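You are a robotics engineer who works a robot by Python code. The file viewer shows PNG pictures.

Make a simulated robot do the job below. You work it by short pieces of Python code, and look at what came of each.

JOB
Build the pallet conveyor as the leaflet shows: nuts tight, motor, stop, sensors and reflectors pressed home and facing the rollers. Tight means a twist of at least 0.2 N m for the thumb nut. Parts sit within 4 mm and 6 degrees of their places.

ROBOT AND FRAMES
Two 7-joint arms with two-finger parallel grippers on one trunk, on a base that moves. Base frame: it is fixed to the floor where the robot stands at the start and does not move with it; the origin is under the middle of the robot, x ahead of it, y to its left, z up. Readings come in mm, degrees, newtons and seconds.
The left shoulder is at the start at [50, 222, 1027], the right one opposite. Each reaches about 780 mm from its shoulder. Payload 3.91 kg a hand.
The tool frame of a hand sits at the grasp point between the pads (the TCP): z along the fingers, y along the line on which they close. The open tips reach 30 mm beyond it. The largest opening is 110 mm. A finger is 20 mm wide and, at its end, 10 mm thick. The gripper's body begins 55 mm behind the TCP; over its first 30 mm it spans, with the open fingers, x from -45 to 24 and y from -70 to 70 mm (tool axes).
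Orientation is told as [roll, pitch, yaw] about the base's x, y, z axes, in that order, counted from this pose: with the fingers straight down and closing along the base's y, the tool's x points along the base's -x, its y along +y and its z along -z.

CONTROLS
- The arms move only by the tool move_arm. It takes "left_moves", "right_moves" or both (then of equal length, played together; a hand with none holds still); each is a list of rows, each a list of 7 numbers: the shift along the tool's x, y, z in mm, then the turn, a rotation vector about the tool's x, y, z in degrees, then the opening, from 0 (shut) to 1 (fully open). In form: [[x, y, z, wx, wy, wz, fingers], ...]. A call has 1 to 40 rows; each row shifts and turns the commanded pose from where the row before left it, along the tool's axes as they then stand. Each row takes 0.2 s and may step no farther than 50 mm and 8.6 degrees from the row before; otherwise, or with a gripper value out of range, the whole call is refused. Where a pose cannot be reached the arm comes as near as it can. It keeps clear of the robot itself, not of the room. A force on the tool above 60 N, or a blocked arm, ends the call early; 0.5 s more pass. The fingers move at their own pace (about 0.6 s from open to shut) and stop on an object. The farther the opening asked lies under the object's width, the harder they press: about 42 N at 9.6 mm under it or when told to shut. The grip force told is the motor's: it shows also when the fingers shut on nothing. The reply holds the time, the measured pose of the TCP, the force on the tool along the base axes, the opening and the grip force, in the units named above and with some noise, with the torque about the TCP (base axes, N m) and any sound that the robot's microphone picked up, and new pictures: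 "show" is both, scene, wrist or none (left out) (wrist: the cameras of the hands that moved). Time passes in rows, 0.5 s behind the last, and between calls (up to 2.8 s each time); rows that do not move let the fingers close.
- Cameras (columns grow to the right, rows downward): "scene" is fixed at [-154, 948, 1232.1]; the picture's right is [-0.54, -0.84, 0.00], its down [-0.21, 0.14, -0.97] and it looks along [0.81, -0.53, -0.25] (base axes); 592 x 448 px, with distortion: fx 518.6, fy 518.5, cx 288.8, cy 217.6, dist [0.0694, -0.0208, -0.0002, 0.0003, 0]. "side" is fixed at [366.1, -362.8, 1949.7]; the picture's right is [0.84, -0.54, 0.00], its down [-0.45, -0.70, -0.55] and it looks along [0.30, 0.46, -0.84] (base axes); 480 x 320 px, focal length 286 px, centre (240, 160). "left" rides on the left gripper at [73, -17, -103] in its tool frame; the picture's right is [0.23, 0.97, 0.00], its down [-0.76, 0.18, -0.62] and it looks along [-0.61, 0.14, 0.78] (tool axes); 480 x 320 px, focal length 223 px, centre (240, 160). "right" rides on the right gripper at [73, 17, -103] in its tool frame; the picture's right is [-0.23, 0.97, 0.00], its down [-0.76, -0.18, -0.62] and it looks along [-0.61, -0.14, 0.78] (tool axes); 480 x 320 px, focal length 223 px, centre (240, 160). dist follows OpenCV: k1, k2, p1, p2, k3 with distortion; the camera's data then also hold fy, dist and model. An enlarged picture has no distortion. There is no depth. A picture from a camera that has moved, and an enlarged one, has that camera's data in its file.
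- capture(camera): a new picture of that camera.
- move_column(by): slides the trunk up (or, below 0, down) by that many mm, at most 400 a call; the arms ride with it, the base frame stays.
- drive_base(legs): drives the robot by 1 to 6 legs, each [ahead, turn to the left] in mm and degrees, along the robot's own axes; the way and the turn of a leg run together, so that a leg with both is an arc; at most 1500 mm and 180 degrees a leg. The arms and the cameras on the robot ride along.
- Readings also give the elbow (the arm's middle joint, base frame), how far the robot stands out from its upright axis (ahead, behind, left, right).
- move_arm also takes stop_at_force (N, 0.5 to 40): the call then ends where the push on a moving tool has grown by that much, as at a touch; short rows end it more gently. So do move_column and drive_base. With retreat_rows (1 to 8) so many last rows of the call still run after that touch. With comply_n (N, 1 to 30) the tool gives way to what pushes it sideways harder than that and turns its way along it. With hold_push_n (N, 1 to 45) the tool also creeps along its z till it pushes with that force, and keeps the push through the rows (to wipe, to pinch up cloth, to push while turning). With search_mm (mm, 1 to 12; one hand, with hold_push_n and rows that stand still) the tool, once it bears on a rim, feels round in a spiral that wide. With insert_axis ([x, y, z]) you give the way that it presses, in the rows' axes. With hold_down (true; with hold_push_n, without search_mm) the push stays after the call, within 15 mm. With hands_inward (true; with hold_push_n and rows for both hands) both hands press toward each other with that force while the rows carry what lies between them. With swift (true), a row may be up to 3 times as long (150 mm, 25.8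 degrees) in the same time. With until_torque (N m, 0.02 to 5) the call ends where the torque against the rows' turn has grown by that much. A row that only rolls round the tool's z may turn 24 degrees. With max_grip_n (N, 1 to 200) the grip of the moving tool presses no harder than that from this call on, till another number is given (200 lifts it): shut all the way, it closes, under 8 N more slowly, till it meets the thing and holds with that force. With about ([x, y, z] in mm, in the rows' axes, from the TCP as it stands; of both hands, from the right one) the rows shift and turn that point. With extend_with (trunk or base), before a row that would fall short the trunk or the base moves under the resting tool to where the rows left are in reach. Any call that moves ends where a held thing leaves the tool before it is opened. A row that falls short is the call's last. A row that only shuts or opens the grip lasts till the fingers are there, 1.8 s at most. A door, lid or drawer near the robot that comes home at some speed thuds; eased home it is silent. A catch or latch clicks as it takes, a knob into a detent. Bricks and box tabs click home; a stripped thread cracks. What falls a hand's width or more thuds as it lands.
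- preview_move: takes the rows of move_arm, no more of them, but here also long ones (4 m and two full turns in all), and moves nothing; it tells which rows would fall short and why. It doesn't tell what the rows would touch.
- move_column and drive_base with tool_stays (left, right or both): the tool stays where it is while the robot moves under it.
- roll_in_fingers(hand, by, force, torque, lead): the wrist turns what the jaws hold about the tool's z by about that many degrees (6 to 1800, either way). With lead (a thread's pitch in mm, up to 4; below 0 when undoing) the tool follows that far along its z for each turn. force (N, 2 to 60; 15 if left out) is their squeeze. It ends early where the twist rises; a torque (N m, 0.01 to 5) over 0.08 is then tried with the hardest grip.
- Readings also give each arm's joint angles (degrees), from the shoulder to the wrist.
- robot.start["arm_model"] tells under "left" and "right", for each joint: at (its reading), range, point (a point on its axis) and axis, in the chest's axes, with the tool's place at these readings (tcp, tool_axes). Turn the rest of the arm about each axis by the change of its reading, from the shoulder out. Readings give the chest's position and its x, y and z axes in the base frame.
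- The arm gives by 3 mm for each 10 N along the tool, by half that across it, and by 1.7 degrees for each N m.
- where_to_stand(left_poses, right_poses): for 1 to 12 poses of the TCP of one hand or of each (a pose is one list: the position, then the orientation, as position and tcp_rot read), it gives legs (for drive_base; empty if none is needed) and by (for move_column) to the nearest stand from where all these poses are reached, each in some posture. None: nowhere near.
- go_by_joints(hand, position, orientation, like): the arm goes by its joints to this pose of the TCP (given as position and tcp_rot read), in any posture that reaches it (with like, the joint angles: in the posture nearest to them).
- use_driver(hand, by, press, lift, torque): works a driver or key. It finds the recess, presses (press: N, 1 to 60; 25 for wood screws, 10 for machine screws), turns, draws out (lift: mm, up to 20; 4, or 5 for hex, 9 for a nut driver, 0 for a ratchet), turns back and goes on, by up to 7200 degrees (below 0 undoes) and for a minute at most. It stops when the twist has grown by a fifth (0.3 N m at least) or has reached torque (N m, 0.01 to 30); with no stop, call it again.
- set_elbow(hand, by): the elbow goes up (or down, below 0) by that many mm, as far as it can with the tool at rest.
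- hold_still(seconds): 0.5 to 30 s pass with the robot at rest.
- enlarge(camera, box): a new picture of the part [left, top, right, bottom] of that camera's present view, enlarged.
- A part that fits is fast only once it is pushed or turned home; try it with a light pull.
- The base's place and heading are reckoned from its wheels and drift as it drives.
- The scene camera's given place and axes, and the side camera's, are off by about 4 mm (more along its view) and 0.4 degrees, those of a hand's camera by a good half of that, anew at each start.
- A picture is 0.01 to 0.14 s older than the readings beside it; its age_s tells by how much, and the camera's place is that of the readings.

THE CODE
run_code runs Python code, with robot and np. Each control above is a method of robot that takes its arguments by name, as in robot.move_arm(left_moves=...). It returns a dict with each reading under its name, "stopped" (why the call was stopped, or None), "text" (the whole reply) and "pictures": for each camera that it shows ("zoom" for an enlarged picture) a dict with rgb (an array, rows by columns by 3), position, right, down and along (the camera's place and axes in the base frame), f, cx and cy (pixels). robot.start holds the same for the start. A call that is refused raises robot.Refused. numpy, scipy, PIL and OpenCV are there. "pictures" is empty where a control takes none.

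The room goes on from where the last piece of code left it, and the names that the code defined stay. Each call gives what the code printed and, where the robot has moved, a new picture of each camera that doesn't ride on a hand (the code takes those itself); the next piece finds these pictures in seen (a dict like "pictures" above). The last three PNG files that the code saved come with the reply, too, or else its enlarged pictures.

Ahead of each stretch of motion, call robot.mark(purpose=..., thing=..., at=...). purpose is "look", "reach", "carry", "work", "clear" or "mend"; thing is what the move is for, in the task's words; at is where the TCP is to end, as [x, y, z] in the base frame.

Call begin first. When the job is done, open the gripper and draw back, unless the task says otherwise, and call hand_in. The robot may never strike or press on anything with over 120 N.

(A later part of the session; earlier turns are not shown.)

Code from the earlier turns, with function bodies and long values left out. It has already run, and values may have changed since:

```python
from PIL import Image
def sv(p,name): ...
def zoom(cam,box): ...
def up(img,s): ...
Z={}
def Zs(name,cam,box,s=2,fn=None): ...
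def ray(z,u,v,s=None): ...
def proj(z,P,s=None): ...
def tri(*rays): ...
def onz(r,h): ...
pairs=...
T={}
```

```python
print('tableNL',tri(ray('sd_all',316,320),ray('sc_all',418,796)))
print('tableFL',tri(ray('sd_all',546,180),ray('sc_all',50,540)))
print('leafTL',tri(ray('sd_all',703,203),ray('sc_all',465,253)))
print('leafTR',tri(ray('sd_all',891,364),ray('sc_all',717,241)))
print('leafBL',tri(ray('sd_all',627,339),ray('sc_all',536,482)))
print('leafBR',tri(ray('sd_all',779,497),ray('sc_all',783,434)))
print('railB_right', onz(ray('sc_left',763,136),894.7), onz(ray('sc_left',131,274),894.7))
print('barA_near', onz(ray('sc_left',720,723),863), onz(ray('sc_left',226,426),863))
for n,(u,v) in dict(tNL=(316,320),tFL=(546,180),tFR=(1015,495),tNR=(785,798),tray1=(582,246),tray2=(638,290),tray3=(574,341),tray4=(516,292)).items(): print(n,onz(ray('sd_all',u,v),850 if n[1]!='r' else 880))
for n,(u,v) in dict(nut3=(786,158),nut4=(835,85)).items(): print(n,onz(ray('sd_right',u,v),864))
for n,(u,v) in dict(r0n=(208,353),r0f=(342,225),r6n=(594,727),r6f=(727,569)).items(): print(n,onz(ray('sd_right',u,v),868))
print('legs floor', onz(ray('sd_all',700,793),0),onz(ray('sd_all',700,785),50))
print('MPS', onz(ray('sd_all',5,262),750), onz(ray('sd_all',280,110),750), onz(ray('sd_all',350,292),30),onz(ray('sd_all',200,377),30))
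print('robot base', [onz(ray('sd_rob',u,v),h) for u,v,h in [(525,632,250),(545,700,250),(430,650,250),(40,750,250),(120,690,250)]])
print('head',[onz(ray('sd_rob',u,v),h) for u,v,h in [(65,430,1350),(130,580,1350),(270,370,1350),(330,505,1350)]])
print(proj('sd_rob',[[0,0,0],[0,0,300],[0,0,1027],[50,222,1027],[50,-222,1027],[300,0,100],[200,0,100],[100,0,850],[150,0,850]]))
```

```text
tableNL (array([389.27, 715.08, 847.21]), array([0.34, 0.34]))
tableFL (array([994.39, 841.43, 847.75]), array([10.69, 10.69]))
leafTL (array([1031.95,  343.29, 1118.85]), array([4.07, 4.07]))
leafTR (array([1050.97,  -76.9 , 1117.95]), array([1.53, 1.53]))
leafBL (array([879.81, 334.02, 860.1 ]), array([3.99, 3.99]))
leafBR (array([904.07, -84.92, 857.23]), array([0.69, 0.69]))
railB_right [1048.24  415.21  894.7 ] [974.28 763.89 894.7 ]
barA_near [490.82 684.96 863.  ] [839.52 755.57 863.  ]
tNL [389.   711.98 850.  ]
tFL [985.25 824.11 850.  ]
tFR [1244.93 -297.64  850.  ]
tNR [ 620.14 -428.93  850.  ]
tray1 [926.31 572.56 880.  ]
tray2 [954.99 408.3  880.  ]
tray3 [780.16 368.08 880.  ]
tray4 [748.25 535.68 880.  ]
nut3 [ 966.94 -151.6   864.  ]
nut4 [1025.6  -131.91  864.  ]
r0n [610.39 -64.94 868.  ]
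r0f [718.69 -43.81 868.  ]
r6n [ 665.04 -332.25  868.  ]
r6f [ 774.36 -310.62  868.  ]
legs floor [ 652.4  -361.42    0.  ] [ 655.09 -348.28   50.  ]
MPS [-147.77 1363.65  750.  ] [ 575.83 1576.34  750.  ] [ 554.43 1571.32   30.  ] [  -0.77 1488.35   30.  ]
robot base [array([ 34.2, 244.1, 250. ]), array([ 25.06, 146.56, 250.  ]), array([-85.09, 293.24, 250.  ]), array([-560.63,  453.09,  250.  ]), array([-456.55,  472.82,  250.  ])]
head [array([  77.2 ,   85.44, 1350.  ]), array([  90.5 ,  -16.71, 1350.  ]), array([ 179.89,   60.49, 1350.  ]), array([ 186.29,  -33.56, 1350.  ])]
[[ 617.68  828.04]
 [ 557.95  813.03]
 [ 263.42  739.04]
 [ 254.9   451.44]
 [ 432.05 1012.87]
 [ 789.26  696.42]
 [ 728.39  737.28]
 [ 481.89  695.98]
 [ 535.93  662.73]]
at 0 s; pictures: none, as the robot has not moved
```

```python
def wts(l=None,r=None):
    kw={}
    if l: kw['left_poses']=l
    if r: kw['right_poses']=r
    try:
        o=robot.where_to_stand(**kw); print(o['text'].replace('\n',' | '))
        return o
    except Exception as e: print('ERR',e)
railB=[1008,589,885,0,0,-78.4]; railB2=[1008,589,885,0,0,101.6]
railA=[736,684,885,0,0,11.4]
far=[697,286,900,0,0,-78.4]; near=[588,264,900,0,0,-78.4]
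for L in ([railB],[railB2],[railA],[railB,far],[railB,far,near,railA],[far,near,railA],[[1024,643,920,0,0,0]],[[1024,643,920,0,-45,0]]):
    o=wts(L)
print(o.keys())
wts(None,[railB])
```

```text
legs: None | by: None
legs: None | by: None
legs: [[0.0, 36.9], [375.0, 0.0], [0.0, -36.9]] | by: 0.0
legs: None | by: None
legs: None | by: None
legs: [[0.0, 36.9], [375.0, 0.0], [0.0, -36.9]] | by: 0.0
legs: [[0.0, 70.3], [1115.0, 0.0], [0.0, -160.3]] | by: 100.0
legs: [[0.0, 45.0], [424.3, 0.0], [0.0, -75.0]] | by: -100.0
dict_keys(['stopped', 'text', 'legs', 'by', 'pictures'])
legs: None | by: None
at 0 s; pictures: scene, side
```

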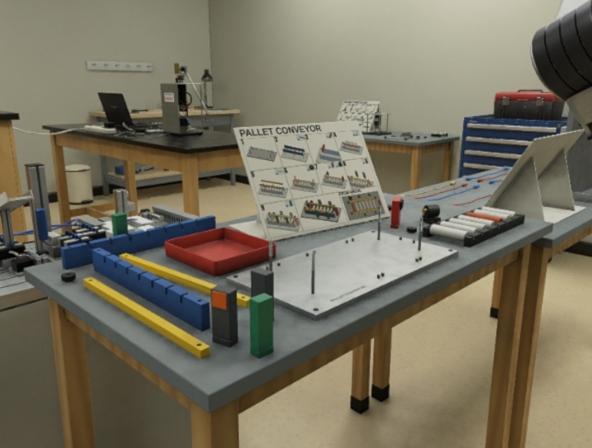

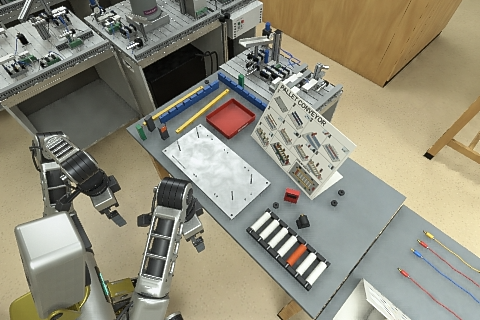

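```python
from scipy.spatial.transform import Rotation as Rot
from scipy.optimize import least_squares
AM=robot.start['arm_model']
R0=np.diag([-1.,1,-1])
def rpy2R(r): return Rot.from_euler('xyz',r,degrees=True).as_matrix()@R0
def R2rpy(R): return Rot.from_matrix(R@R0.T).as_euler('xyz',degrees=True)
def rodr(a,t):
    K=np.array([[0,-a[2],a[1]],[a[2],0,-a[0]],[-a[1],a[0],0]]);return np.eye(3)+np.sin(t)*K+(1-np.cos(t))*K@K
for h in AM:
    m=AM[h]; m['ax']=[np.array(a)/np.linalg.norm(a) for a in m['axis']]; m['pt']=np.array(m['point'],float)
    m['Rt']=Rot.from_matrix(np.array(m['tool_axes']).T).as_matrix(); m['rng']=np.array(m['range'])
def fk(h,q,full=False):
    m=AM[h];R=np.eye(3);t=np.zeros(3);P=[];A=[]
    for i in range(7):
        P.append(R@m['pt'][i]+t);A.append(R@m['ax'][i])
        Ri=rodr(m['ax'][i],np.radians(q[i]-m['at'][i]));ti=m['pt'][i]-Ri@m['pt'][i]
        t=R@ti+t;R=R@Ri
    p=R@np.array(m['tcp'])+t;Rt=R@m['Rt']
    return (p,Rt,np.array(P),np.array(A)) if full else (p,Rt)
def ik(h,p,R,q0,it=80,margin=2):
    m=AM[h];q=np.array(q0,float);lo=m['rng'][:,0]+margin;hi=m['rng'][:,1]-margin
    q=np.clip(q,lo,hi)
    for k in range(it):
        pc,Rc,P,A=fk(h,q,True)
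        e=np.r_[p-pc,200*Rot.from_matrix(R@Rc.T).as_rotvec()]
        if np.linalg.norm(e)<0.3: break
        J=np.vstack([np.cross(A,pc-P).T,200*A.T])
        w=np.ones(7)
        for _ in range(3):
            Jw=J*w
            dq=np.degrees(w*(Jw.T@np.linalg.solve(Jw@Jw.T+400*np.eye(6),e)))
            bad=((q<=lo+1e-6)&(dq<0))|((q>=hi-1e-6)&(dq>0))
            if not bad.any():break
            w[bad]=0
        s=np.abs(dq).max()
        if s>15:dq*=15/s
        q=np.clip(q+dq,lo,hi)
    return q,np.linalg.norm(e)
print(fk('left',np.zeros(7),True))
print(fk('right',np.zeros(7),True))
for P_ in ([1008,589,885,0,0,-78.4],):
  for dx in (-20,-40,-60,-80,-120):
    print(dx); wts([[P_[0]+dx]+P_[1:]])
for yaw in (0,45,90,-45,-90,135,-135,180):
    print('yaw',yaw); wts([[1008,589,885,0,0,yaw]])
```

```text
(array([  50.01,  222.22, -775.63]), array([[-1., -0.,  0.],
       [-0.,  1., -0.],
       [-0., -0., -1.]]), array([[  50.  ,  157.8 ,    0.  ],
       [  50.  ,  222.2 ,    0.  ],
       [  50.03,  222.22,  -89.32],
       [  70.  ,  222.2 , -297.6 ],
       [  49.97,  222.2 , -389.82],
       [  50.06,  222.2 , -585.63],
       [  50.02,  222.16, -640.63]]), array([[ 0., -1.,  0.],
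       [ 1.,  0.,  0.],
       [-0.,  0.,  1.],
       [ 0., -1.,  0.],
       [-0.,  0.,  1.],
       [ 0., -1.,  0.],
       [-0.,  0.,  1.]]))
(array([  50.08, -222.08, -775.62]), array([[-1.,  0., -0.],
       [ 0.,  1.,  0.],
       [ 0.,  0., -1.]]), array([[  50.  , -157.8 ,    0.  ],
       [  50.  , -222.2 ,    0.  ],
       [  50.  , -222.23,  -89.32],
       [  69.98, -222.16, -297.63],
       [  49.94, -222.14, -389.77],
       [  49.99, -222.18, -585.62],
       [  50.05, -222.15, -640.62]]), array([[ 0., -1.,  0.],
       [-1.,  0.,  0.],
       [-0.,  0., -1.],
       [-0., -1., -0.],
       [-0.,  0., -1.],
       [ 0., -1., -0.],
       [-0.,  0., -1.]]))
-20
legs: [[0.0, 45.0], [424.3, 0.0], [0.0, -105.0]] | by: -100.0
-40
legs: [[0.0, 45.0], [424.3, 0.0], [0.0, -105.0]] | by: -100.0
-60
legs: [[0.0, 45.0], [424.3, 0.0], [0.0, -105.0]] | by: -100.0
-80
legs: [[0.0, 45.0], [424.3, 0.0], [0.0, -105.0]] | by: -100.0
-120
legs: [[0.0, 45.0], [424.3, 0.0], [0.0, -75.0]] | by: -100.0
yaw 0
legs: None | by: None
yaw 45
legs: None | by: None
yaw 90
legs: None | by: None
yaw -45
legs: None | by: None
yaw -90
legs: None | by: None
yaw 135
legs: None | by: None
yaw -135
legs: None | by: None
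yaw 180
legs: None | by: None
at 0 s; pictures: scene, side
```

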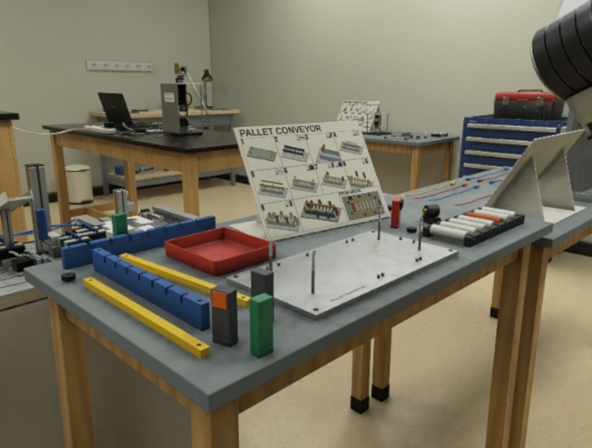

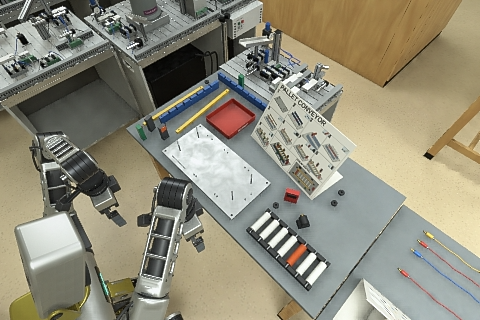

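```python
Zs('sd_rob2','side',[70,240,190,320],2.5,'a.png')
Zs('sd_rob3','side',[0,220,150,320],2.5,'b.png')
c=robot.capture(camera='left');p=c['pictures']['left'];print({k:v for k,v in p.items() if k!='rgb'})
c2=robot.capture(camera='right');p2=c2['pictures']['right']
Image.fromarray(np.vstack([up(p['rgb'],2),up(p2['rgb'],2)])).save('c.png')
print(c['text'])
```

```text
{'position': array([ 177.9,  108.9, 1309.1]), 'right': array([-0.23,  0.97, -0.  ]), 'down': array([0.76, 0.18, 0.62]), 'along': array([ 0.61,  0.14, -0.78]), 'f': 223.1, 'cx': 240.0, 'cy': 160.0, 'age_s': 0.045}
taken
at 0 s; pictures: a.png, b.png, c.png
```

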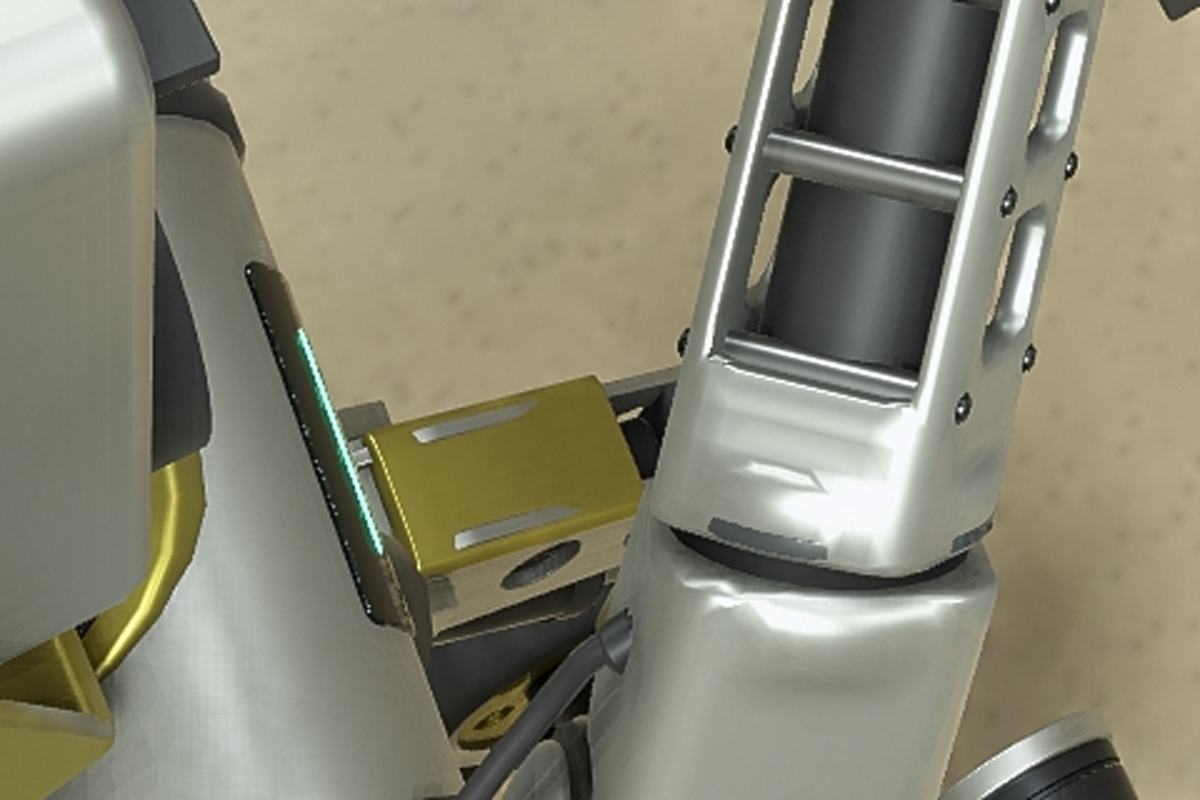

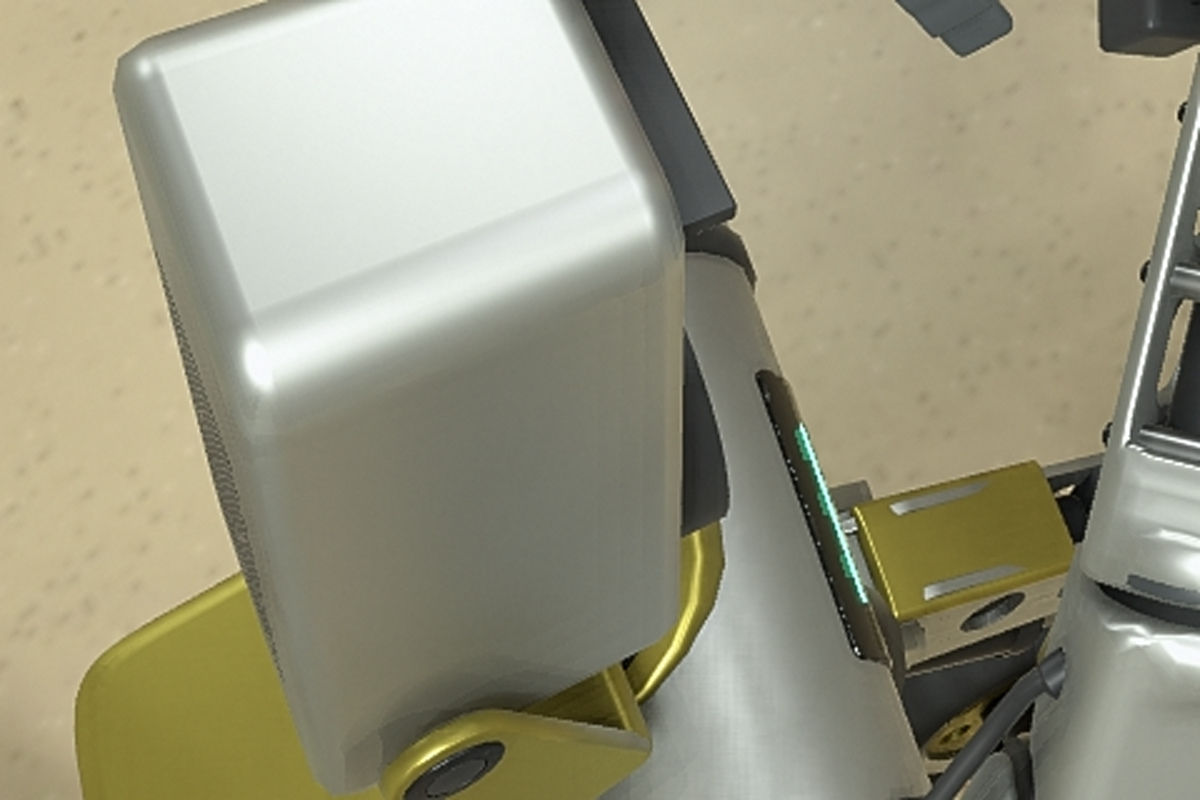

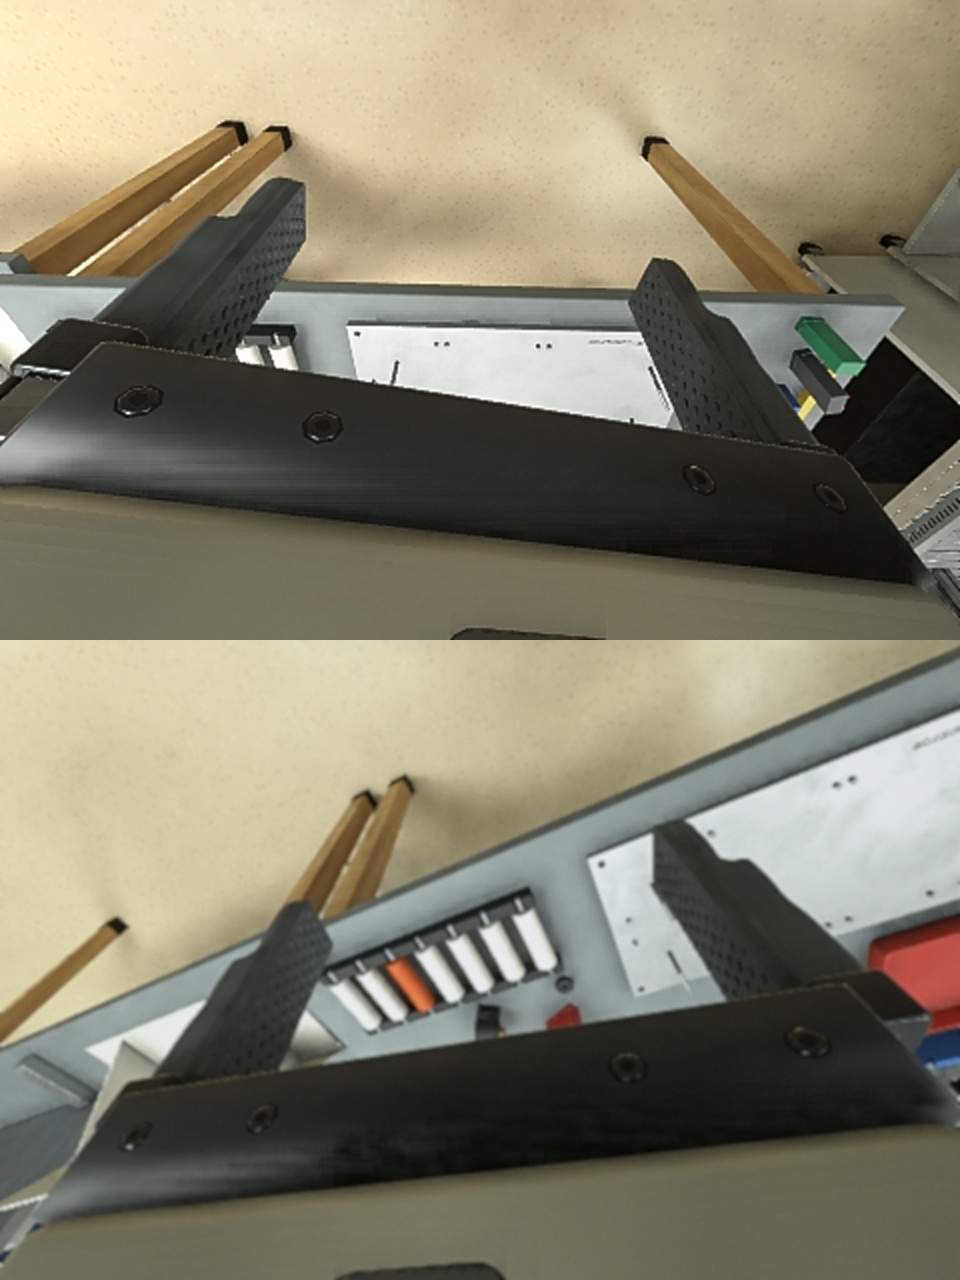

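```python
def ony(r,y):
    o,d=r; return o+d*(y-o[1])/d[1]
for a,b in [((370,437),(420,575)),((597,378),(642,500)),((250,268),(370,615))]:
    ra,rb=ray('sd_rob2',*a),ray('sd_rob2',*b)
    for h in np.arange(300,1300,2.):
        A,B=onz(ra,h),onz(rb,h)
        if A[1]+B[1]<0: print(A,B);break
print(ony(ray('sd_rob2',680,370),35), ony(ray('sd_rob2',490,725),-60), ony(ray('sd_rob3',85,690),80))
TH=np.radians(11.6);C0=np.array([642,275.])
AX=np.array([np.cos(TH),np.sin(TH),0]);AY=np.array([-np.sin(TH),np.cos(TH),0])
def t2b(a,b,z=0): return np.array([C0[0],C0[1],z])+a*AX+b*AY
def b2t(P): d=np.array([P[0]-C0[0],P[1]-C0[1],0]); return np.array([d@AX,d@AY]+list(P[2:3]))
def stand(o):
    if o['legs'] is None: return None
    x,y,h=1.5,0.1,-0.2
    for a,t in o['legs']:
        x+=a*np.cos(np.radians(h));y+=a*np.sin(np.radians(h));h+=t
    return np.round([x,y,h]),np.round(b2t([x,y])),o['by']
for ay in (-400,-200,0,200,400):
  for ax in (200,250,300,350,400):
    P=t2b(ax,ay,900)
    o=robot.where_to_stand(left_poses=[list(P)+[0,0,11]])
    o2=robot.where_to_stand(right_poses=[list(P)+[0,0,11]])
    print(ax,ay,stand(o),'||',stand(o2))
```

```text
[ 95.43  24.19 940.  ] [ 95.36 -24.92 940.  ]
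[152.84  22.73 880.  ] [151.41 -23.5  880.  ]
[ 104.98   56.54 1032.  ] [ 104.32  -58.1  1032.  ]
[165.46  35.   806.35] [ 82.19 -60.   874.89] [-131.97   80.   1032.42]
200 -400 (array([ 376., -151.,  -15.]), array([-346., -364.]), 0.0) || (array([376.,  -1.,  15.]), array([-316., -217.]), 0.0)
250 -400 (array([ 376., -151.,  -30.]), array([-346., -364.]), -100.0) || (array([377.,  74.,  30.]), array([-300., -144.]), -100.0)
300 -400 (array([376., -76., -60.]), array([-331., -291.]), -100.0) || (array([376.,  -1.,  60.]), array([-316., -217.]), -100.0)
350 -400 (array([376., -76., -60.]), array([-331., -291.]), -100.0) || (array([376.,  -1.,  60.]), array([-316., -217.]), -100.0)
400 -400 (array([376., -76., -60.]), array([-331., -291.]), -100.0) || (array([376.,  -1.,  60.]), array([-316., -217.]), -100.0)
200 -200 (array([376.,  -1.,  -0.]), array([-316., -217.]), 0.0) || (array([377.,  74.,  15.]), array([-300., -144.]), 0.0)
250 -200 (array([451., -77.,  -0.]), array([-258., -306.]), -100.0) || (array([377., 149.,  30.]), array([-285.,  -70.]), -100.0)
300 -200 (array([376.,  -1., -30.]), array([-316., -217.]), -100.0) || (array([302., 149.,  60.]), array([-358.,  -55.]), 0.0)
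350 -200 (array([376.,  -1., -60.]), array([-316., -217.]), -100.0) || (array([376.,  -1.,  90.]), array([-316., -217.]), -100.0)
400 -200 (array([376.,  -1., -60.]), array([-316., -217.]), -100.0) || (array([377.,  74.,  90.]), array([-300., -144.]), -100.0)
200 0 (array([376.,  -1.,  -0.]), array([-316., -217.]), 0.0) || (array([302., 224.,  30.]), array([-343.,   19.]), 0.0)
250 0 (array([376.,  -1.,  -0.]), array([-316., -217.]), 0.0) || (array([303., 299.,  30.]), array([-328.,   92.]), 0.0)
300 0 (array([376.,  -1., -30.]), array([-316., -217.]), -100.0) || (array([303., 299.,  60.]), array([-328.,   92.]), -100.0)
350 0 (array([302., 149., -60.]), array([-358.,  -55.]), 0.0) || (array([377.,  74.,  90.]), array([-300., -144.]), -100.0)
400 0 (array([302., 149., -60.]), array([-358.,  -55.]), 0.0) || (array([377.,  74.,  90.]), array([-300., -144.]), -100.0)
200 200 (array([302., 149.,  -0.]), array([-358.,  -55.]), 0.0) || (array([228., 299.,  60.]), array([-401.,  107.]), 0.0)
250 200 (array([302., 224., -15.]), array([-343.,   19.]), 0.0) || (array([228., 374.,  60.]), array([-386.,  180.]), 0.0)
300 200 (array([377., 149., -15.]), array([-285.,  -70.]), -100.0) || (array([228., 374.,  90.]), array([-386.,  180.]), 0.0)
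350 200 (array([303., 299., -60.]), array([-328.,   92.]), -100.0) || (array([303., 299.,  90.]), array([-328.,   92.]), -100.0)
400 200 (array([303., 299., -60.]), array([-328.,   92.]), -100.0) || (array([303., 299.,  90.]), array([-328.,   92.]), -100.0)
200 400 (array([303., 299.,  -0.]), array([-328.,   92.]), 0.0) || (array([153., 525.,  60.]), array([-429.,  343.]), 0.0)
250 400 (array([228., 374., -30.]), array([-386.,  180.]), 0.0) || (array([228., 374.,  90.]), array([-386.,  180.]), 0.0)
300 400 (array([303., 299., -30.]), array([-328.,   92.]), -100.0) || (array([ 381., 1049.,   -0.]), array([-100.,  810.]), 0.0)
350 400 (array([303., 299., -30.]), array([-328.,   92.]), -100.0) || (array([ 381., 1049.,   15.]), array([-100.,  810.]), 0.0)
400 400 (array([ 381., 1049.,  -90.]), array([-100.,  810.]), 0.0) || (array([ 381., 1049.,   30.]), array([-100.,  810.]), 0.0)
at 0 s; pictures: scene, side
```

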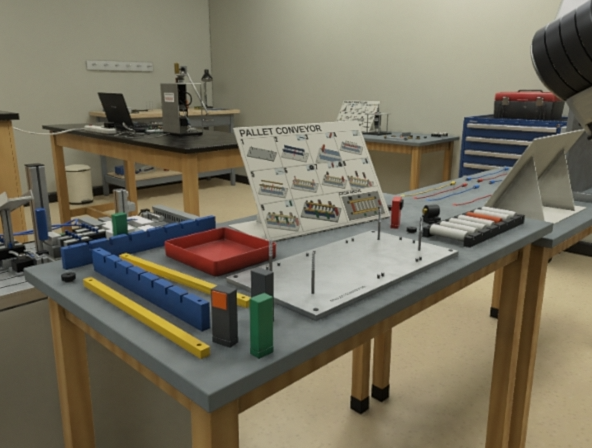

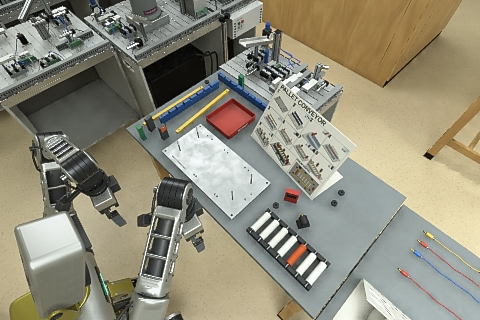

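```python
np.set_printoptions(precision=3,suppress=True,linewidth=160)
for i in range(4):
    p=robot.capture(camera='left')['pictures']['left']; print(p['position'],p['along'],p['right'],p['age_s'])
for i in range(4):
    o=robot.hold_still(seconds=0.5); print(o['time'],o['left_position'],o['left_tcp_rot'],o['chest position'],o['robot x, y, heading'],o['left_joint angles'])
    p=robot.capture(camera='left')['pictures']['left']; print('   ',p['position'],p['along'])
    R=rpy2R(o['left_tcp_rot']);print('   ',R.T@(p['position']-np.array(o['left_position'])),R.T@p['along'],R.T@p['right'])
print(o['text'])
print(type(o['left_position']))
```

```text
[ 177.9  108.9 1309.1] [ 0.607  0.142 -0.782] [-0.23   0.973 -0.002] 0.045
[ 177.9  108.9 1309.1] [ 0.607  0.142 -0.782] [-0.23   0.973 -0.002] 0.045
[ 177.9  108.9 1309.1] [ 0.607  0.142 -0.782] [-0.23   0.973 -0.002] 0.045
[ 177.9  108.9 1309.1] [ 0.607  0.142 -0.782] [-0.23   0.973 -0.002] 0.045
0.5 [250.5, 124.4, 1206.3] [-0.1, 0.0, 0.2] [-1.0, 0.8, 1027.4] [1.5, 0.1, -0.2] [152.7, 32.7, -91.5, 93.2, -31.4, 115.1, -105.9]
    [ 177.9  108.9 1309.1] [ 0.607  0.142 -0.782]
    [  72.654  -15.426 -102.773] [-0.607  0.141  0.782] [0.226 0.974 0.   ]
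1.0 [250.5, 124.4, 1206.4] [-0.1, 0.0, 0.2] [-1.0, 0.8, 1027.4] [1.5, 0.1, -0.2] [152.7, 32.7, -91.5, 93.2, -31.4, 115.1, -105.9]
    [ 177.9  108.9 1309.1] [ 0.607  0.142 -0.782]
    [  72.654  -15.426 -102.673] [-0.607  0.141  0.782] [0.226 0.974 0.   ]
1.5 [250.5, 124.4, 1206.4] [-0.1, -0.1, 0.2] [-1.0, 0.8, 1027.4] [1.5, 0.1, -0.2] [152.7, 32.7, -91.5, 93.2, -31.4, 115.1, -105.9]
    [ 177.9  108.9 1309.1] [ 0.607  0.142 -0.782]
    [  72.474  -15.426 -102.8  ] [-0.606  0.141  0.783] [ 0.226  0.974 -0.   ]
2.0 [250.5, 124.4, 1206.4] [-0.1, 0.0, 0.2] [-1.0, 0.8, 1027.4] [1.5, 0.1, -0.2] [152.7, 32.7, -91.5, 93.2, -31.4, 115.1, -105.9]
    [ 177.9  108.9 1309.1] [ 0.607  0.142 -0.782]
    [  72.654  -15.426 -102.673] [-0.607  0.141  0.782] [0.226 0.974 0.   ]
time: 2.0
left_position: [250.5, 124.4, 1206.4]
left_tcp_rot: [-0.1, 0.0, 0.2]
left_ft_force: [-0.8, 0.9, 0.1]
left_mean force: [-0.02, -0.14, -0.24]
left_torque: [-0.02, 0.0, 0.0]
left_finger_gap: 110.0
left_finger_force: 0.0
left_joint angles: [152.7, 32.7, -91.5, 93.2, -31.4, 115.1, -105.9]
left_elbow: [170.2, 369.1, 1260.1]
right_position: [398.8, -60.7, 1226.4]
right_tcp_rot: [0.0, -0.1, 0.0]
right_ft_force: [-0.6, 0.6, -0.7]
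right_mean force: [0.28, -0.38, 0.23]
right_torque: [-0.01, -0.01, 0.0]
right_finger_gap: 110.0
right_finger_force: 0.0
right_joint angles: [149.1, 5.2, -115.6, 50.5, -33.3, 115.2, -135.4]
right_elbow: [216.3, -231.1, 1274.6]
trunk travel left (down, up): [-269.0, 213.0]
robot x, y, heading: [1.5, 0.1, -0.2]
stands out: [447.0, 293.0, 427.0, 306.0]
chest position: [-1.0, 0.8, 1027.4]
chest axes: [[1.0, 0.0, 0.0], [0.0, 1.0, 0.0], [0.0, 0.0, 1.0]]
<class 'list'>
at 2 s; pictures: scene, side
```

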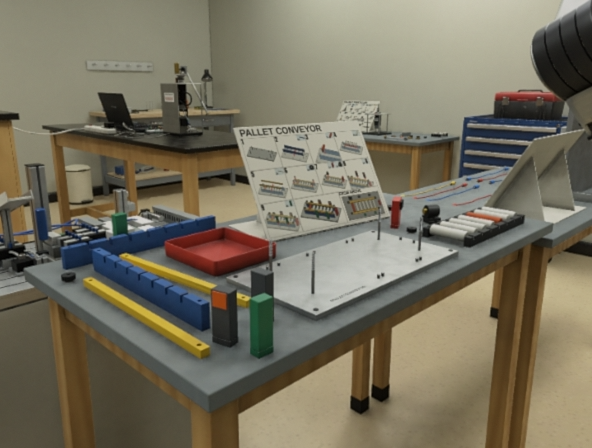

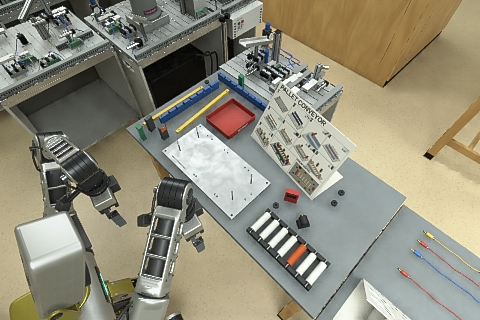

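```python
p=robot.capture(camera='right')['pictures']['right']
R=rpy2R(o['right_tcp_rot']);print('   ',R.T@(p['position']-np.array(o['right_position'])),R.T@p['along'],R.T@p['right'])
def Z6(name,cam,cu,cv,fn=None,k=6,s=None):
    W,H=(592,448) if cam=='scene' else (480,320)
    w,h=W/k,H/k
    l=min(max(cu-w/2,0),W-w);t=min(max(cv-h/2,0),H-h)
    return Zs(name,cam,[l,t,l+w,t+h],s or (2 if cam=='scene' else 2.5),fn)
Z6('sc_a','scene',215,325,'a.png')
Z6('sc_b','scene',105,268,'b.png')
Z6('sc_c','scene',425,225,'c.png')
for k in ('sc_a','sc_b','sc_c'): print(Z[k]['f'])
```

```text
[  72.522   17.6   -102.027] [-0.606 -0.141  0.783] [-0.227  0.974 -0.001]
3147.7
3172.8
3165.7
at 2 s; pictures: a.png, b.png, c.png
```

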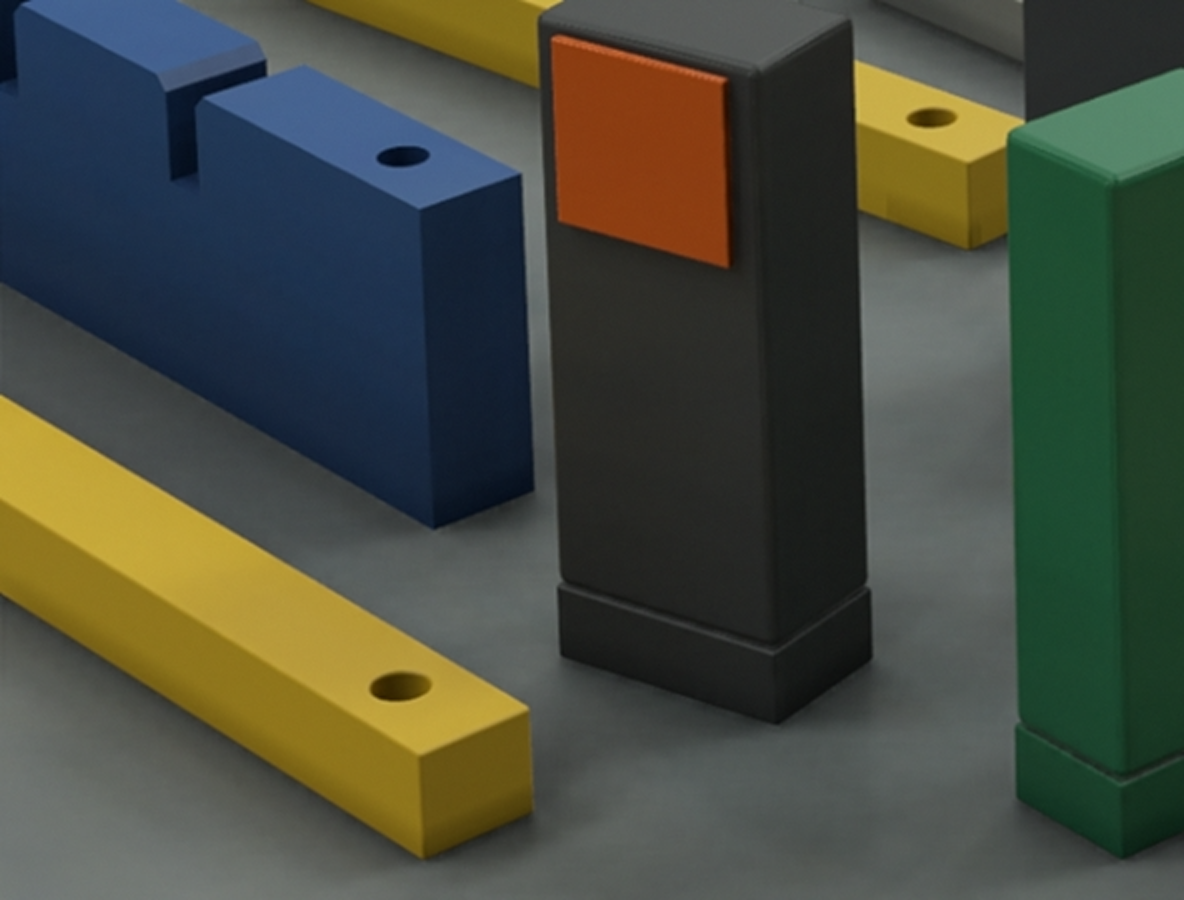

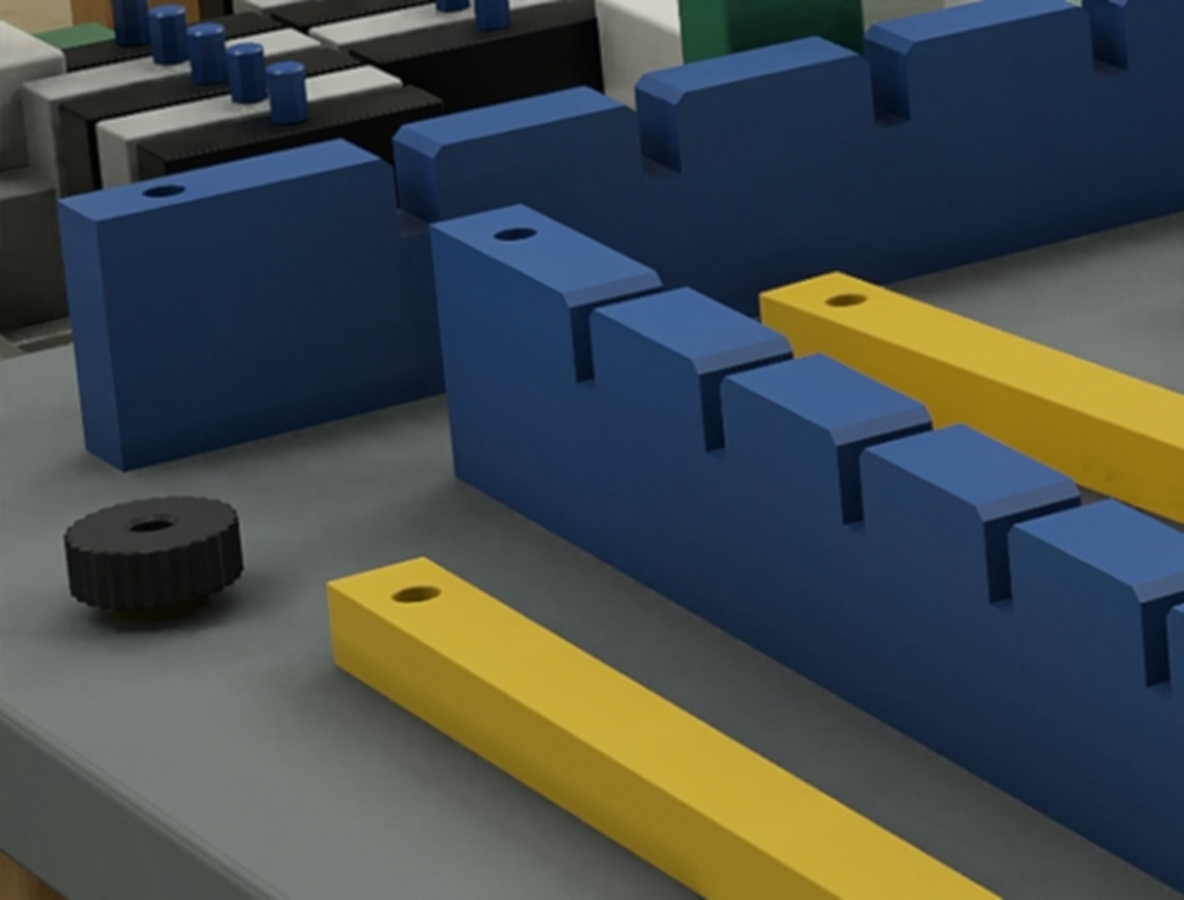

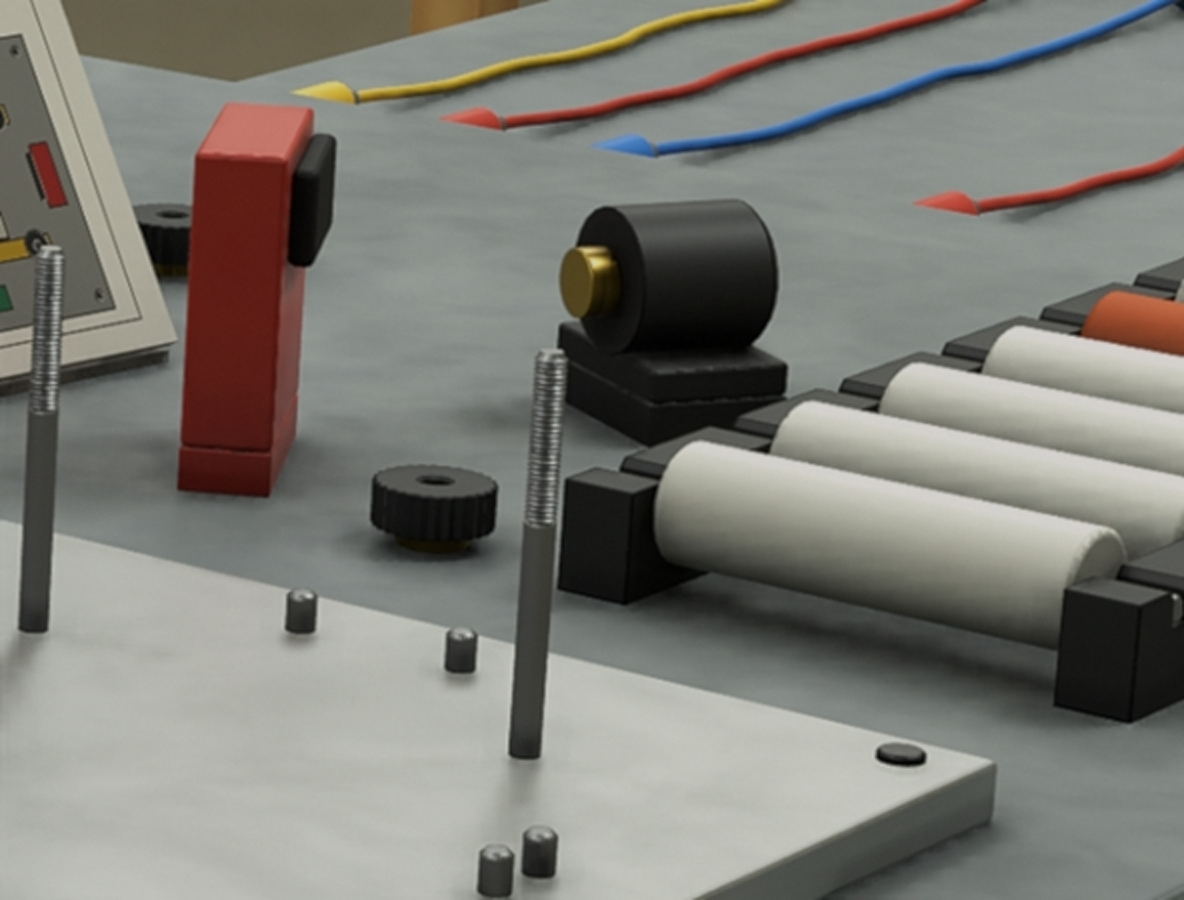

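```python
lib=r'''
import numpy as np, cv2, pickle
from PIL import Image
from scipy.spatial.transform import Rotation as Rot
from scipy.optimize import least_squares
from scipy.ndimage import map_coordinates, gaussian_filter, gaussian_filter1d
from scipy.spatial import ConvexHull
def Rz(d):
    c,s=np.cos(np.radians(d)),np.sin(np.radians(d));return np.array([[c,-s,0],[s,c,0],[0,0,1.]])
def campose(z,PR=None):
    PR=PR or PAR
    c=z['cam'];R=z['R0'];p=z['p0']
    p=p+R@np.array([PR[c+'.tx'],PR[c+'.ty'],PR[c+'.tz']])
    R=R@Rot.from_rotvec(np.radians([PR[c+'.rx'],PR[c+'.ry'],PR[c+'.rz']])).as_matrix()
    if c in('left','right'):
        Rs,ts=standT(z['stand'],PR);p=Rs@p+ts;R=Rs@R
    return p,R
def standT(k,PR=None):
    PR=PR or PAR
    s='S%d'%k;Rs=Rz(PR[s+'.th']);c=STC[k]
    return Rs,c-Rs@c+np.array([PR[s+'.x'],PR[s+'.y'],PR[s+'.z']])
def prj(z,P,pose=None):
    p,R=pose or campose(z);d=(np.asarray(P,float)-p)@R
    return np.stack([d[...,0]/d[...,2]*z['f']+z['cx'],d[...,1]/d[...,2]*z['f']+z['cy']],-1)
def wray(z,u,v,s=1):
    p,R=campose(z);d=R@np.array([(u/s-z['cx'])/z['f'],(v/s-z['cy'])/z['f'],1]);return p,d/np.linalg.norm(d)
def mkrec(p,cam):
    z=dict(p);z['cam']=cam;z['stand']=STAND[0]
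    z['R0']=Rot.from_matrix(np.array([z['right'],z['down'],z['along']]).T).as_matrix();z['p0']=np.array(z['position'],float)
    z['rgb']=np.asarray(z['rgb']).astype(np.uint8)
    return z
def full(cam):
    if cam=='scene': return mkrec(robot.enlarge(camera=cam,box=[0,0,592,448])['pictures']['zoom'],cam)
    return mkrec(robot.capture(camera=cam)['pictures'][cam],cam)
def zbox(cam,cu,cv,k=6):
    W,H=(592,448) if cam=='scene' else (480,320)
    w,h=W/k,H/k
    l=min(max(cu-w/2,0),W-w);t=min(max(cv-h/2,0),H-h)
    return mkrec(robot.enlarge(camera=cam,box=[int(round(b)) for b in (l,t,l+w,t+h)])['pictures']['zoom'],cam)
def topix(cam,P,fz=None):
    fz=fz or full(cam)
    if cam=='scene':
        p,R=campose(fz);d=(np.asarray(P,float)-p)@R;x,y=d[0]/d[2],d[1]/d[2];r2=x*x+y*y;g=1+0.0694*r2-0.0208*r2*r2
        return np.array([x*g*518.6+288.8,y*g*518.5+217.6])
    return prj(fz,P)
def zat(cam,P,k=6,fz=None):
    u,v=topix(cam,P,fz);return zbox(cam,u,v,k)
def simg(z,sig=0.7):
    key='_g%g'%sig
    if key not in z: z[key]=np.stack([gaussian_filter(z['rgb'][...,c].astype(np.float32),sig) for c in range(3)],-1)
    return z[key]
def edges(z,X,N,rng,w=None,pol=0):
    # X: Nx2 continuous px, N normals -> offsets, strengths
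    g=simg(z);t=np.arange(-rng-1.5,rng+1.51,0.25)
    Tn=np.stack([-N[:,1],N[:,0]],1);v=0
    for a in(-.8,0,.8):
        S=X[:,None,:]+a*Tn[:,None,:]+t[None,:,None]*N[:,None,:]-0.5
        v=v+np.stack([map_coordinates(g[...,c],[S[...,1],S[...,0]],order=1,mode='nearest') for c in range(3)],-1)/3
    d=gaussian_filter1d(v,2.5,axis=1,order=1)*4
    m=np.linalg.norm(d,axis=2)
    if pol: m=m*(d.sum(2)*pol>0)
    sc=m*np.exp(-0.5*(t/(w or rng*1.2))**2)[None];sc[:,np.abs(t)>rng]=0
    i=sc.argmax(1);r=np.arange(len(X))
    for _ in range(6):
        i=np.clip(i,1,len(t)-2);i=i+(m[r,i+1]>m[r,i])*1-((m[r,i-1]>m[r,i])&(m[r,i-1]>m[r,i+1]))*1
    i=np.clip(i,1,len(t)-2)
    a,b,c=m[r,i-1],m[r,i],m[r,i+1];den=a-2*b+c
    off=t[i]+0.25*np.clip(0.5*(a-c)/np.where(np.abs(den)<1e-6,-1e-6,den),-1,1)
    H,W=g.shape[:2];ok=(X[:,0]>2)&(X[:,0]<W-2)&(X[:,1]>2)&(X[:,1]<H-2)&(np.abs(off)<=rng+0.5)
    return off,b*ok
def revolve(prof,n=48):
    a=np.arange(n)*2*np.pi/n
    return np.vstack([np.stack([r*np.cos(a),r*np.sin(a),np.full(n,h)],1) for r,h in prof])
def outline(z,Pts,step=1.0,nmax=160):
    q=prj(z,Pts);h=ConvexHull(q).vertices;q=q[h];Q=Pts[h]
    q2=np.vstack([q,q[:1]]);Q2=np.vstack([Q,Q[:1]]);L=np.r_[0,np.cumsum(np.linalg.norm(np.diff(q2,axis=0),axis=1))]
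    n=int(min(max(L[-1]/step,24),nmax));s=(np.arange(n)+.5)*L[-1]/n
    X=np.stack([np.interp(s,L,q2[:,k]) for k in(0,1)],1);P3=np.stack([np.interp(s,L,Q2[:,k]) for k in range(3)],1)
    i=np.clip(np.searchsorted(L,s)-1,0,len(q)-1);T=(q2[i+1]-q2[i]);T/=np.linalg.norm(T,axis=1)[:,None]+1e-12
    N=np.stack([T[:,1],-T[:,0]],1)
    if ((X-X.mean(0))*N).sum()<0:N=-N
    return X,N,P3
def fitshape(z,P,shape,search=12,pol=0,keep=None,d0=(0,0)):
    X,N,P3=outline(z,np.asarray(P)+shape)
    if keep is not None:
        k=keep(P3-P);X,N=X[k],N[k]
    d=np.array(d0,float)
    if search>0:
        g=simg(z,1.0);gy,gx=np.gradient(g,axis=(0,1))
        s=np.arange(-search,search+.1,1.);DX,DY=np.meshgrid(s,s)
        U=np.clip(np.round(X[:,0][None,None]+d[0]+DX[...,None]-.5).astype(int),0,g.shape[1]-1);V=np.clip(np.round(X[:,1][None,None]+d[1]+DY[...,None]-.5).astype(int),0,g.shape[0]-1)
        dn=gx[V,U]*N[:,0][None,None,:,None]+gy[V,U]*N[:,1][None,None,:,None]
        m=np.sqrt(np.linalg.norm(dn,axis=-1))
        if pol:m=m*np.sign(dn.sum(-1)*pol)
        sc=m.mean(-1);j=np.unravel_index(sc.argmax(),sc.shape);d=d+np.array([DX[j],DY[j]])
    gr=0
    for rng in(2.5,2,1.5,1.5):
        off,st=edges(z,X+d+gr*N,N,rng,pol=pol)
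        if (st>0).sum()<6: return None
        w=np.minimum(st/(np.percentile(st,70)+1e-6),1)**2
        A=np.c_[N,np.ones(len(N))];x=np.zeros(3)
        for _ in range(5):
            r=off-A@x;ww=w/(1+(r/0.5)**2)
            x=np.linalg.solve(A.T@(A*ww[:,None])+np.diag([.01,.01,.3]),A.T@(ww*off))
        d=d+x[:2];gr+=x[2]
    c=prj(z,P);p,R=campose(z);mmpp=((np.asarray(P)-p)@R)[2]/z['f']
    return dict(uv=c+d,d=d,grow=gr*mmpp,rms=np.sqrt((ww*r*r).sum()/ww.sum()),q=ww.sum()/len(ww),st=np.median(st),X=X+d+gr*N,mmpp=mmpp)
def tile(z,c,half,size,pts=(),label=''):
    s=size/(2*half);M=np.array([[s,0,size/2-s*(c[0]-.5)-.5],[0,s,size/2-s*(c[1]-.5)-.5]])
    im=cv2.warpAffine(z['rgb'],M,(size,size),flags=cv2.INTER_CUBIC)
    for X,col in pts:
        for x in np.atleast_2d(X):
            q=((x-c)*s+size/2-.5)
            if np.abs(q).max()<1e4: cv2.circle(im,(int(round(q[0]*8)),int(round(q[1]*8))),7,col,-1,cv2.LINE_AA,3)
    cv2.putText(im,label,(3,14),0,0.45,(255,255,0),1,cv2.LINE_AA)
    return im
def montage(ts,fn,cols=6):
    if not ts:return
    while len(ts)%cols:ts=ts+[np.zeros_like(ts[0])]
    Image.fromarray(np.vstack([np.hstack(ts[i:i+cols]) for i in range(0,len(ts),cols)])).save(fn)
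def show(z,fn=None,s=None,pts=(),lines=(),gain=1):
    s=s or (2 if z['cam']=='scene' else 2.5)
    im=cv2.resize(z['rgb'],None,fx=s,fy=s,interpolation=cv2.INTER_CUBIC)
    if gain!=1: im=(255*(im/255.)**(1/gain)).astype(np.uint8)
    p,R=campose(z)
    for P in pts:
        for P1 in np.atleast_2d(P):
            if ((P1-p)@R)[2]<5: continue
            q=prj(z,P1)*s-.5
            if np.abs(q).max()<1e4: cv2.drawMarker(im,(int(round(q[0])),int(round(q[1]))),(255,0,255),cv2.MARKER_CROSS,9,1)
    for Ls in lines:
        Ls=np.asarray(Ls,float)
        for A,B in zip(Ls[:-1],Ls[1:]):
            S=A+(B-A)*np.linspace(0,1,20)[:,None];S=S[((S-p)@R)[:,2]>10]
            if len(S)>1:
                q=prj(z,S)*s-.5;cv2.polylines(im,[np.round(np.clip(q,-1e5,1e5)*8).astype(np.int32)],False,(255,0,255),1,cv2.LINE_AA,3)
    if fn: Image.fromarray(im).save(fn)
    return im
'''
open('lib1.py','w').write(lib);exec(lib)
PAR={};SIG={};PRI={};STC={};STAND=[0]
def addp(n,v,s): PAR[n]=float(v);PRI[n]=float(v);SIG[n]=s
for c,(st,sz,sr) in dict(scene=(4,7,.4),side=(4,7,.4),left=(2,3,.25),right=(2,3,.25)).items():
    for a in 'xyz': addp(c+'.t'+a,0,sz if a=='z' else st);addp(c+'.r'+a,0,sr)
def newstand(k,c,s=(15,1.5),init=(0,0,0)):
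    STC[k]=np.array([c[0],c[1],0.]);addp('S%d.x'%k,init[0],s[0]);addp('S%d.y'%k,init[1],s[0]);addp('S%d.z'%k,0,0.3);addp('S%d.th'%k,init[2],s[1]);STAND[0]=k
newstand(0,[0,0],(0.01,0.001))
# plate model
addp('pl.x',642.3,20);addp('pl.y',275,20);addp('pl.z',862,10);addp('pl.th',11.6,2)
def pl(a,b,h=0,PR=None):
    PR=PR or PAR
    return np.array([PR['pl.x'],PR['pl.y'],PR['pl.z']])+Rz(PR['pl.th'])@np.array([a,b,h])
def topl(P): return Rz(-PAR['pl.th'])@(np.asarray(P)-pl(0,0,0))
for k,v in T.items(): print(k,topl(v))
```

```text
scrFL [105.221 224.293   0.564]
scrNL [-106.17   223.407    0.252]
scrFR [ 106.051 -222.989    1.255]
scrNR [-105.724 -223.935    1.219]
tFL [ 55.543 175.707  75.479]
tNL [-55.419 176.041  76.003]
bNL [-56.001 175.831  -0.326]
tFR [  55.595 -175.828   77.143]
bFR [  54.869 -176.544    0.48 ]
tNR [ -55.264 -176.302   77.426]
bNR [ -55.741 -176.862    0.451]
m1 [ 92.021 152.623   6.237]
m2 [ 92.244 120.121   6.644]
s1a [92.792 33.972  6.595]
s1b [92.323 12.2    6.967]
s2a [  92.753 -101.576    7.02 ]
s2b [  92.424 -123.722    7.174]
stF [  18.4   -213.048    6.919]
stN [ -17.906 -212.991    6.999]
r1a [-92.703  29.327   6.89 ]
r1b [-92.805  15.368   7.032]
r2a [ -92.462 -106.424    7.512]
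r2b [ -92.388 -120.421    7.458]
railA_near [ -2.553 382.924  32.514]
railA_far [350.541 381.132  32.777]
railB_left [414.578 413.557  32.696]
barA_far [281.749 432.332   1.262]
barB_far [365.816 315.188   1.442]
barB_near [ 15.367 279.395   0.9  ]
nut1 [341.414 449.411   1.146]
refl1 [-132.815  368.674   73.925]
refl2 [448.458 283.848  73.459]
sen1 [-69.333 384.391  72.849]
sen2 [-54.976 296.623  73.538]
nut2 [  55.544 -319.714    2.388]
stop [ 120.881 -344.233   64.214]
motorshaft [  87.23  -425.191   22.208]
at 2 s; pictures: none, as the robot has not moved
```

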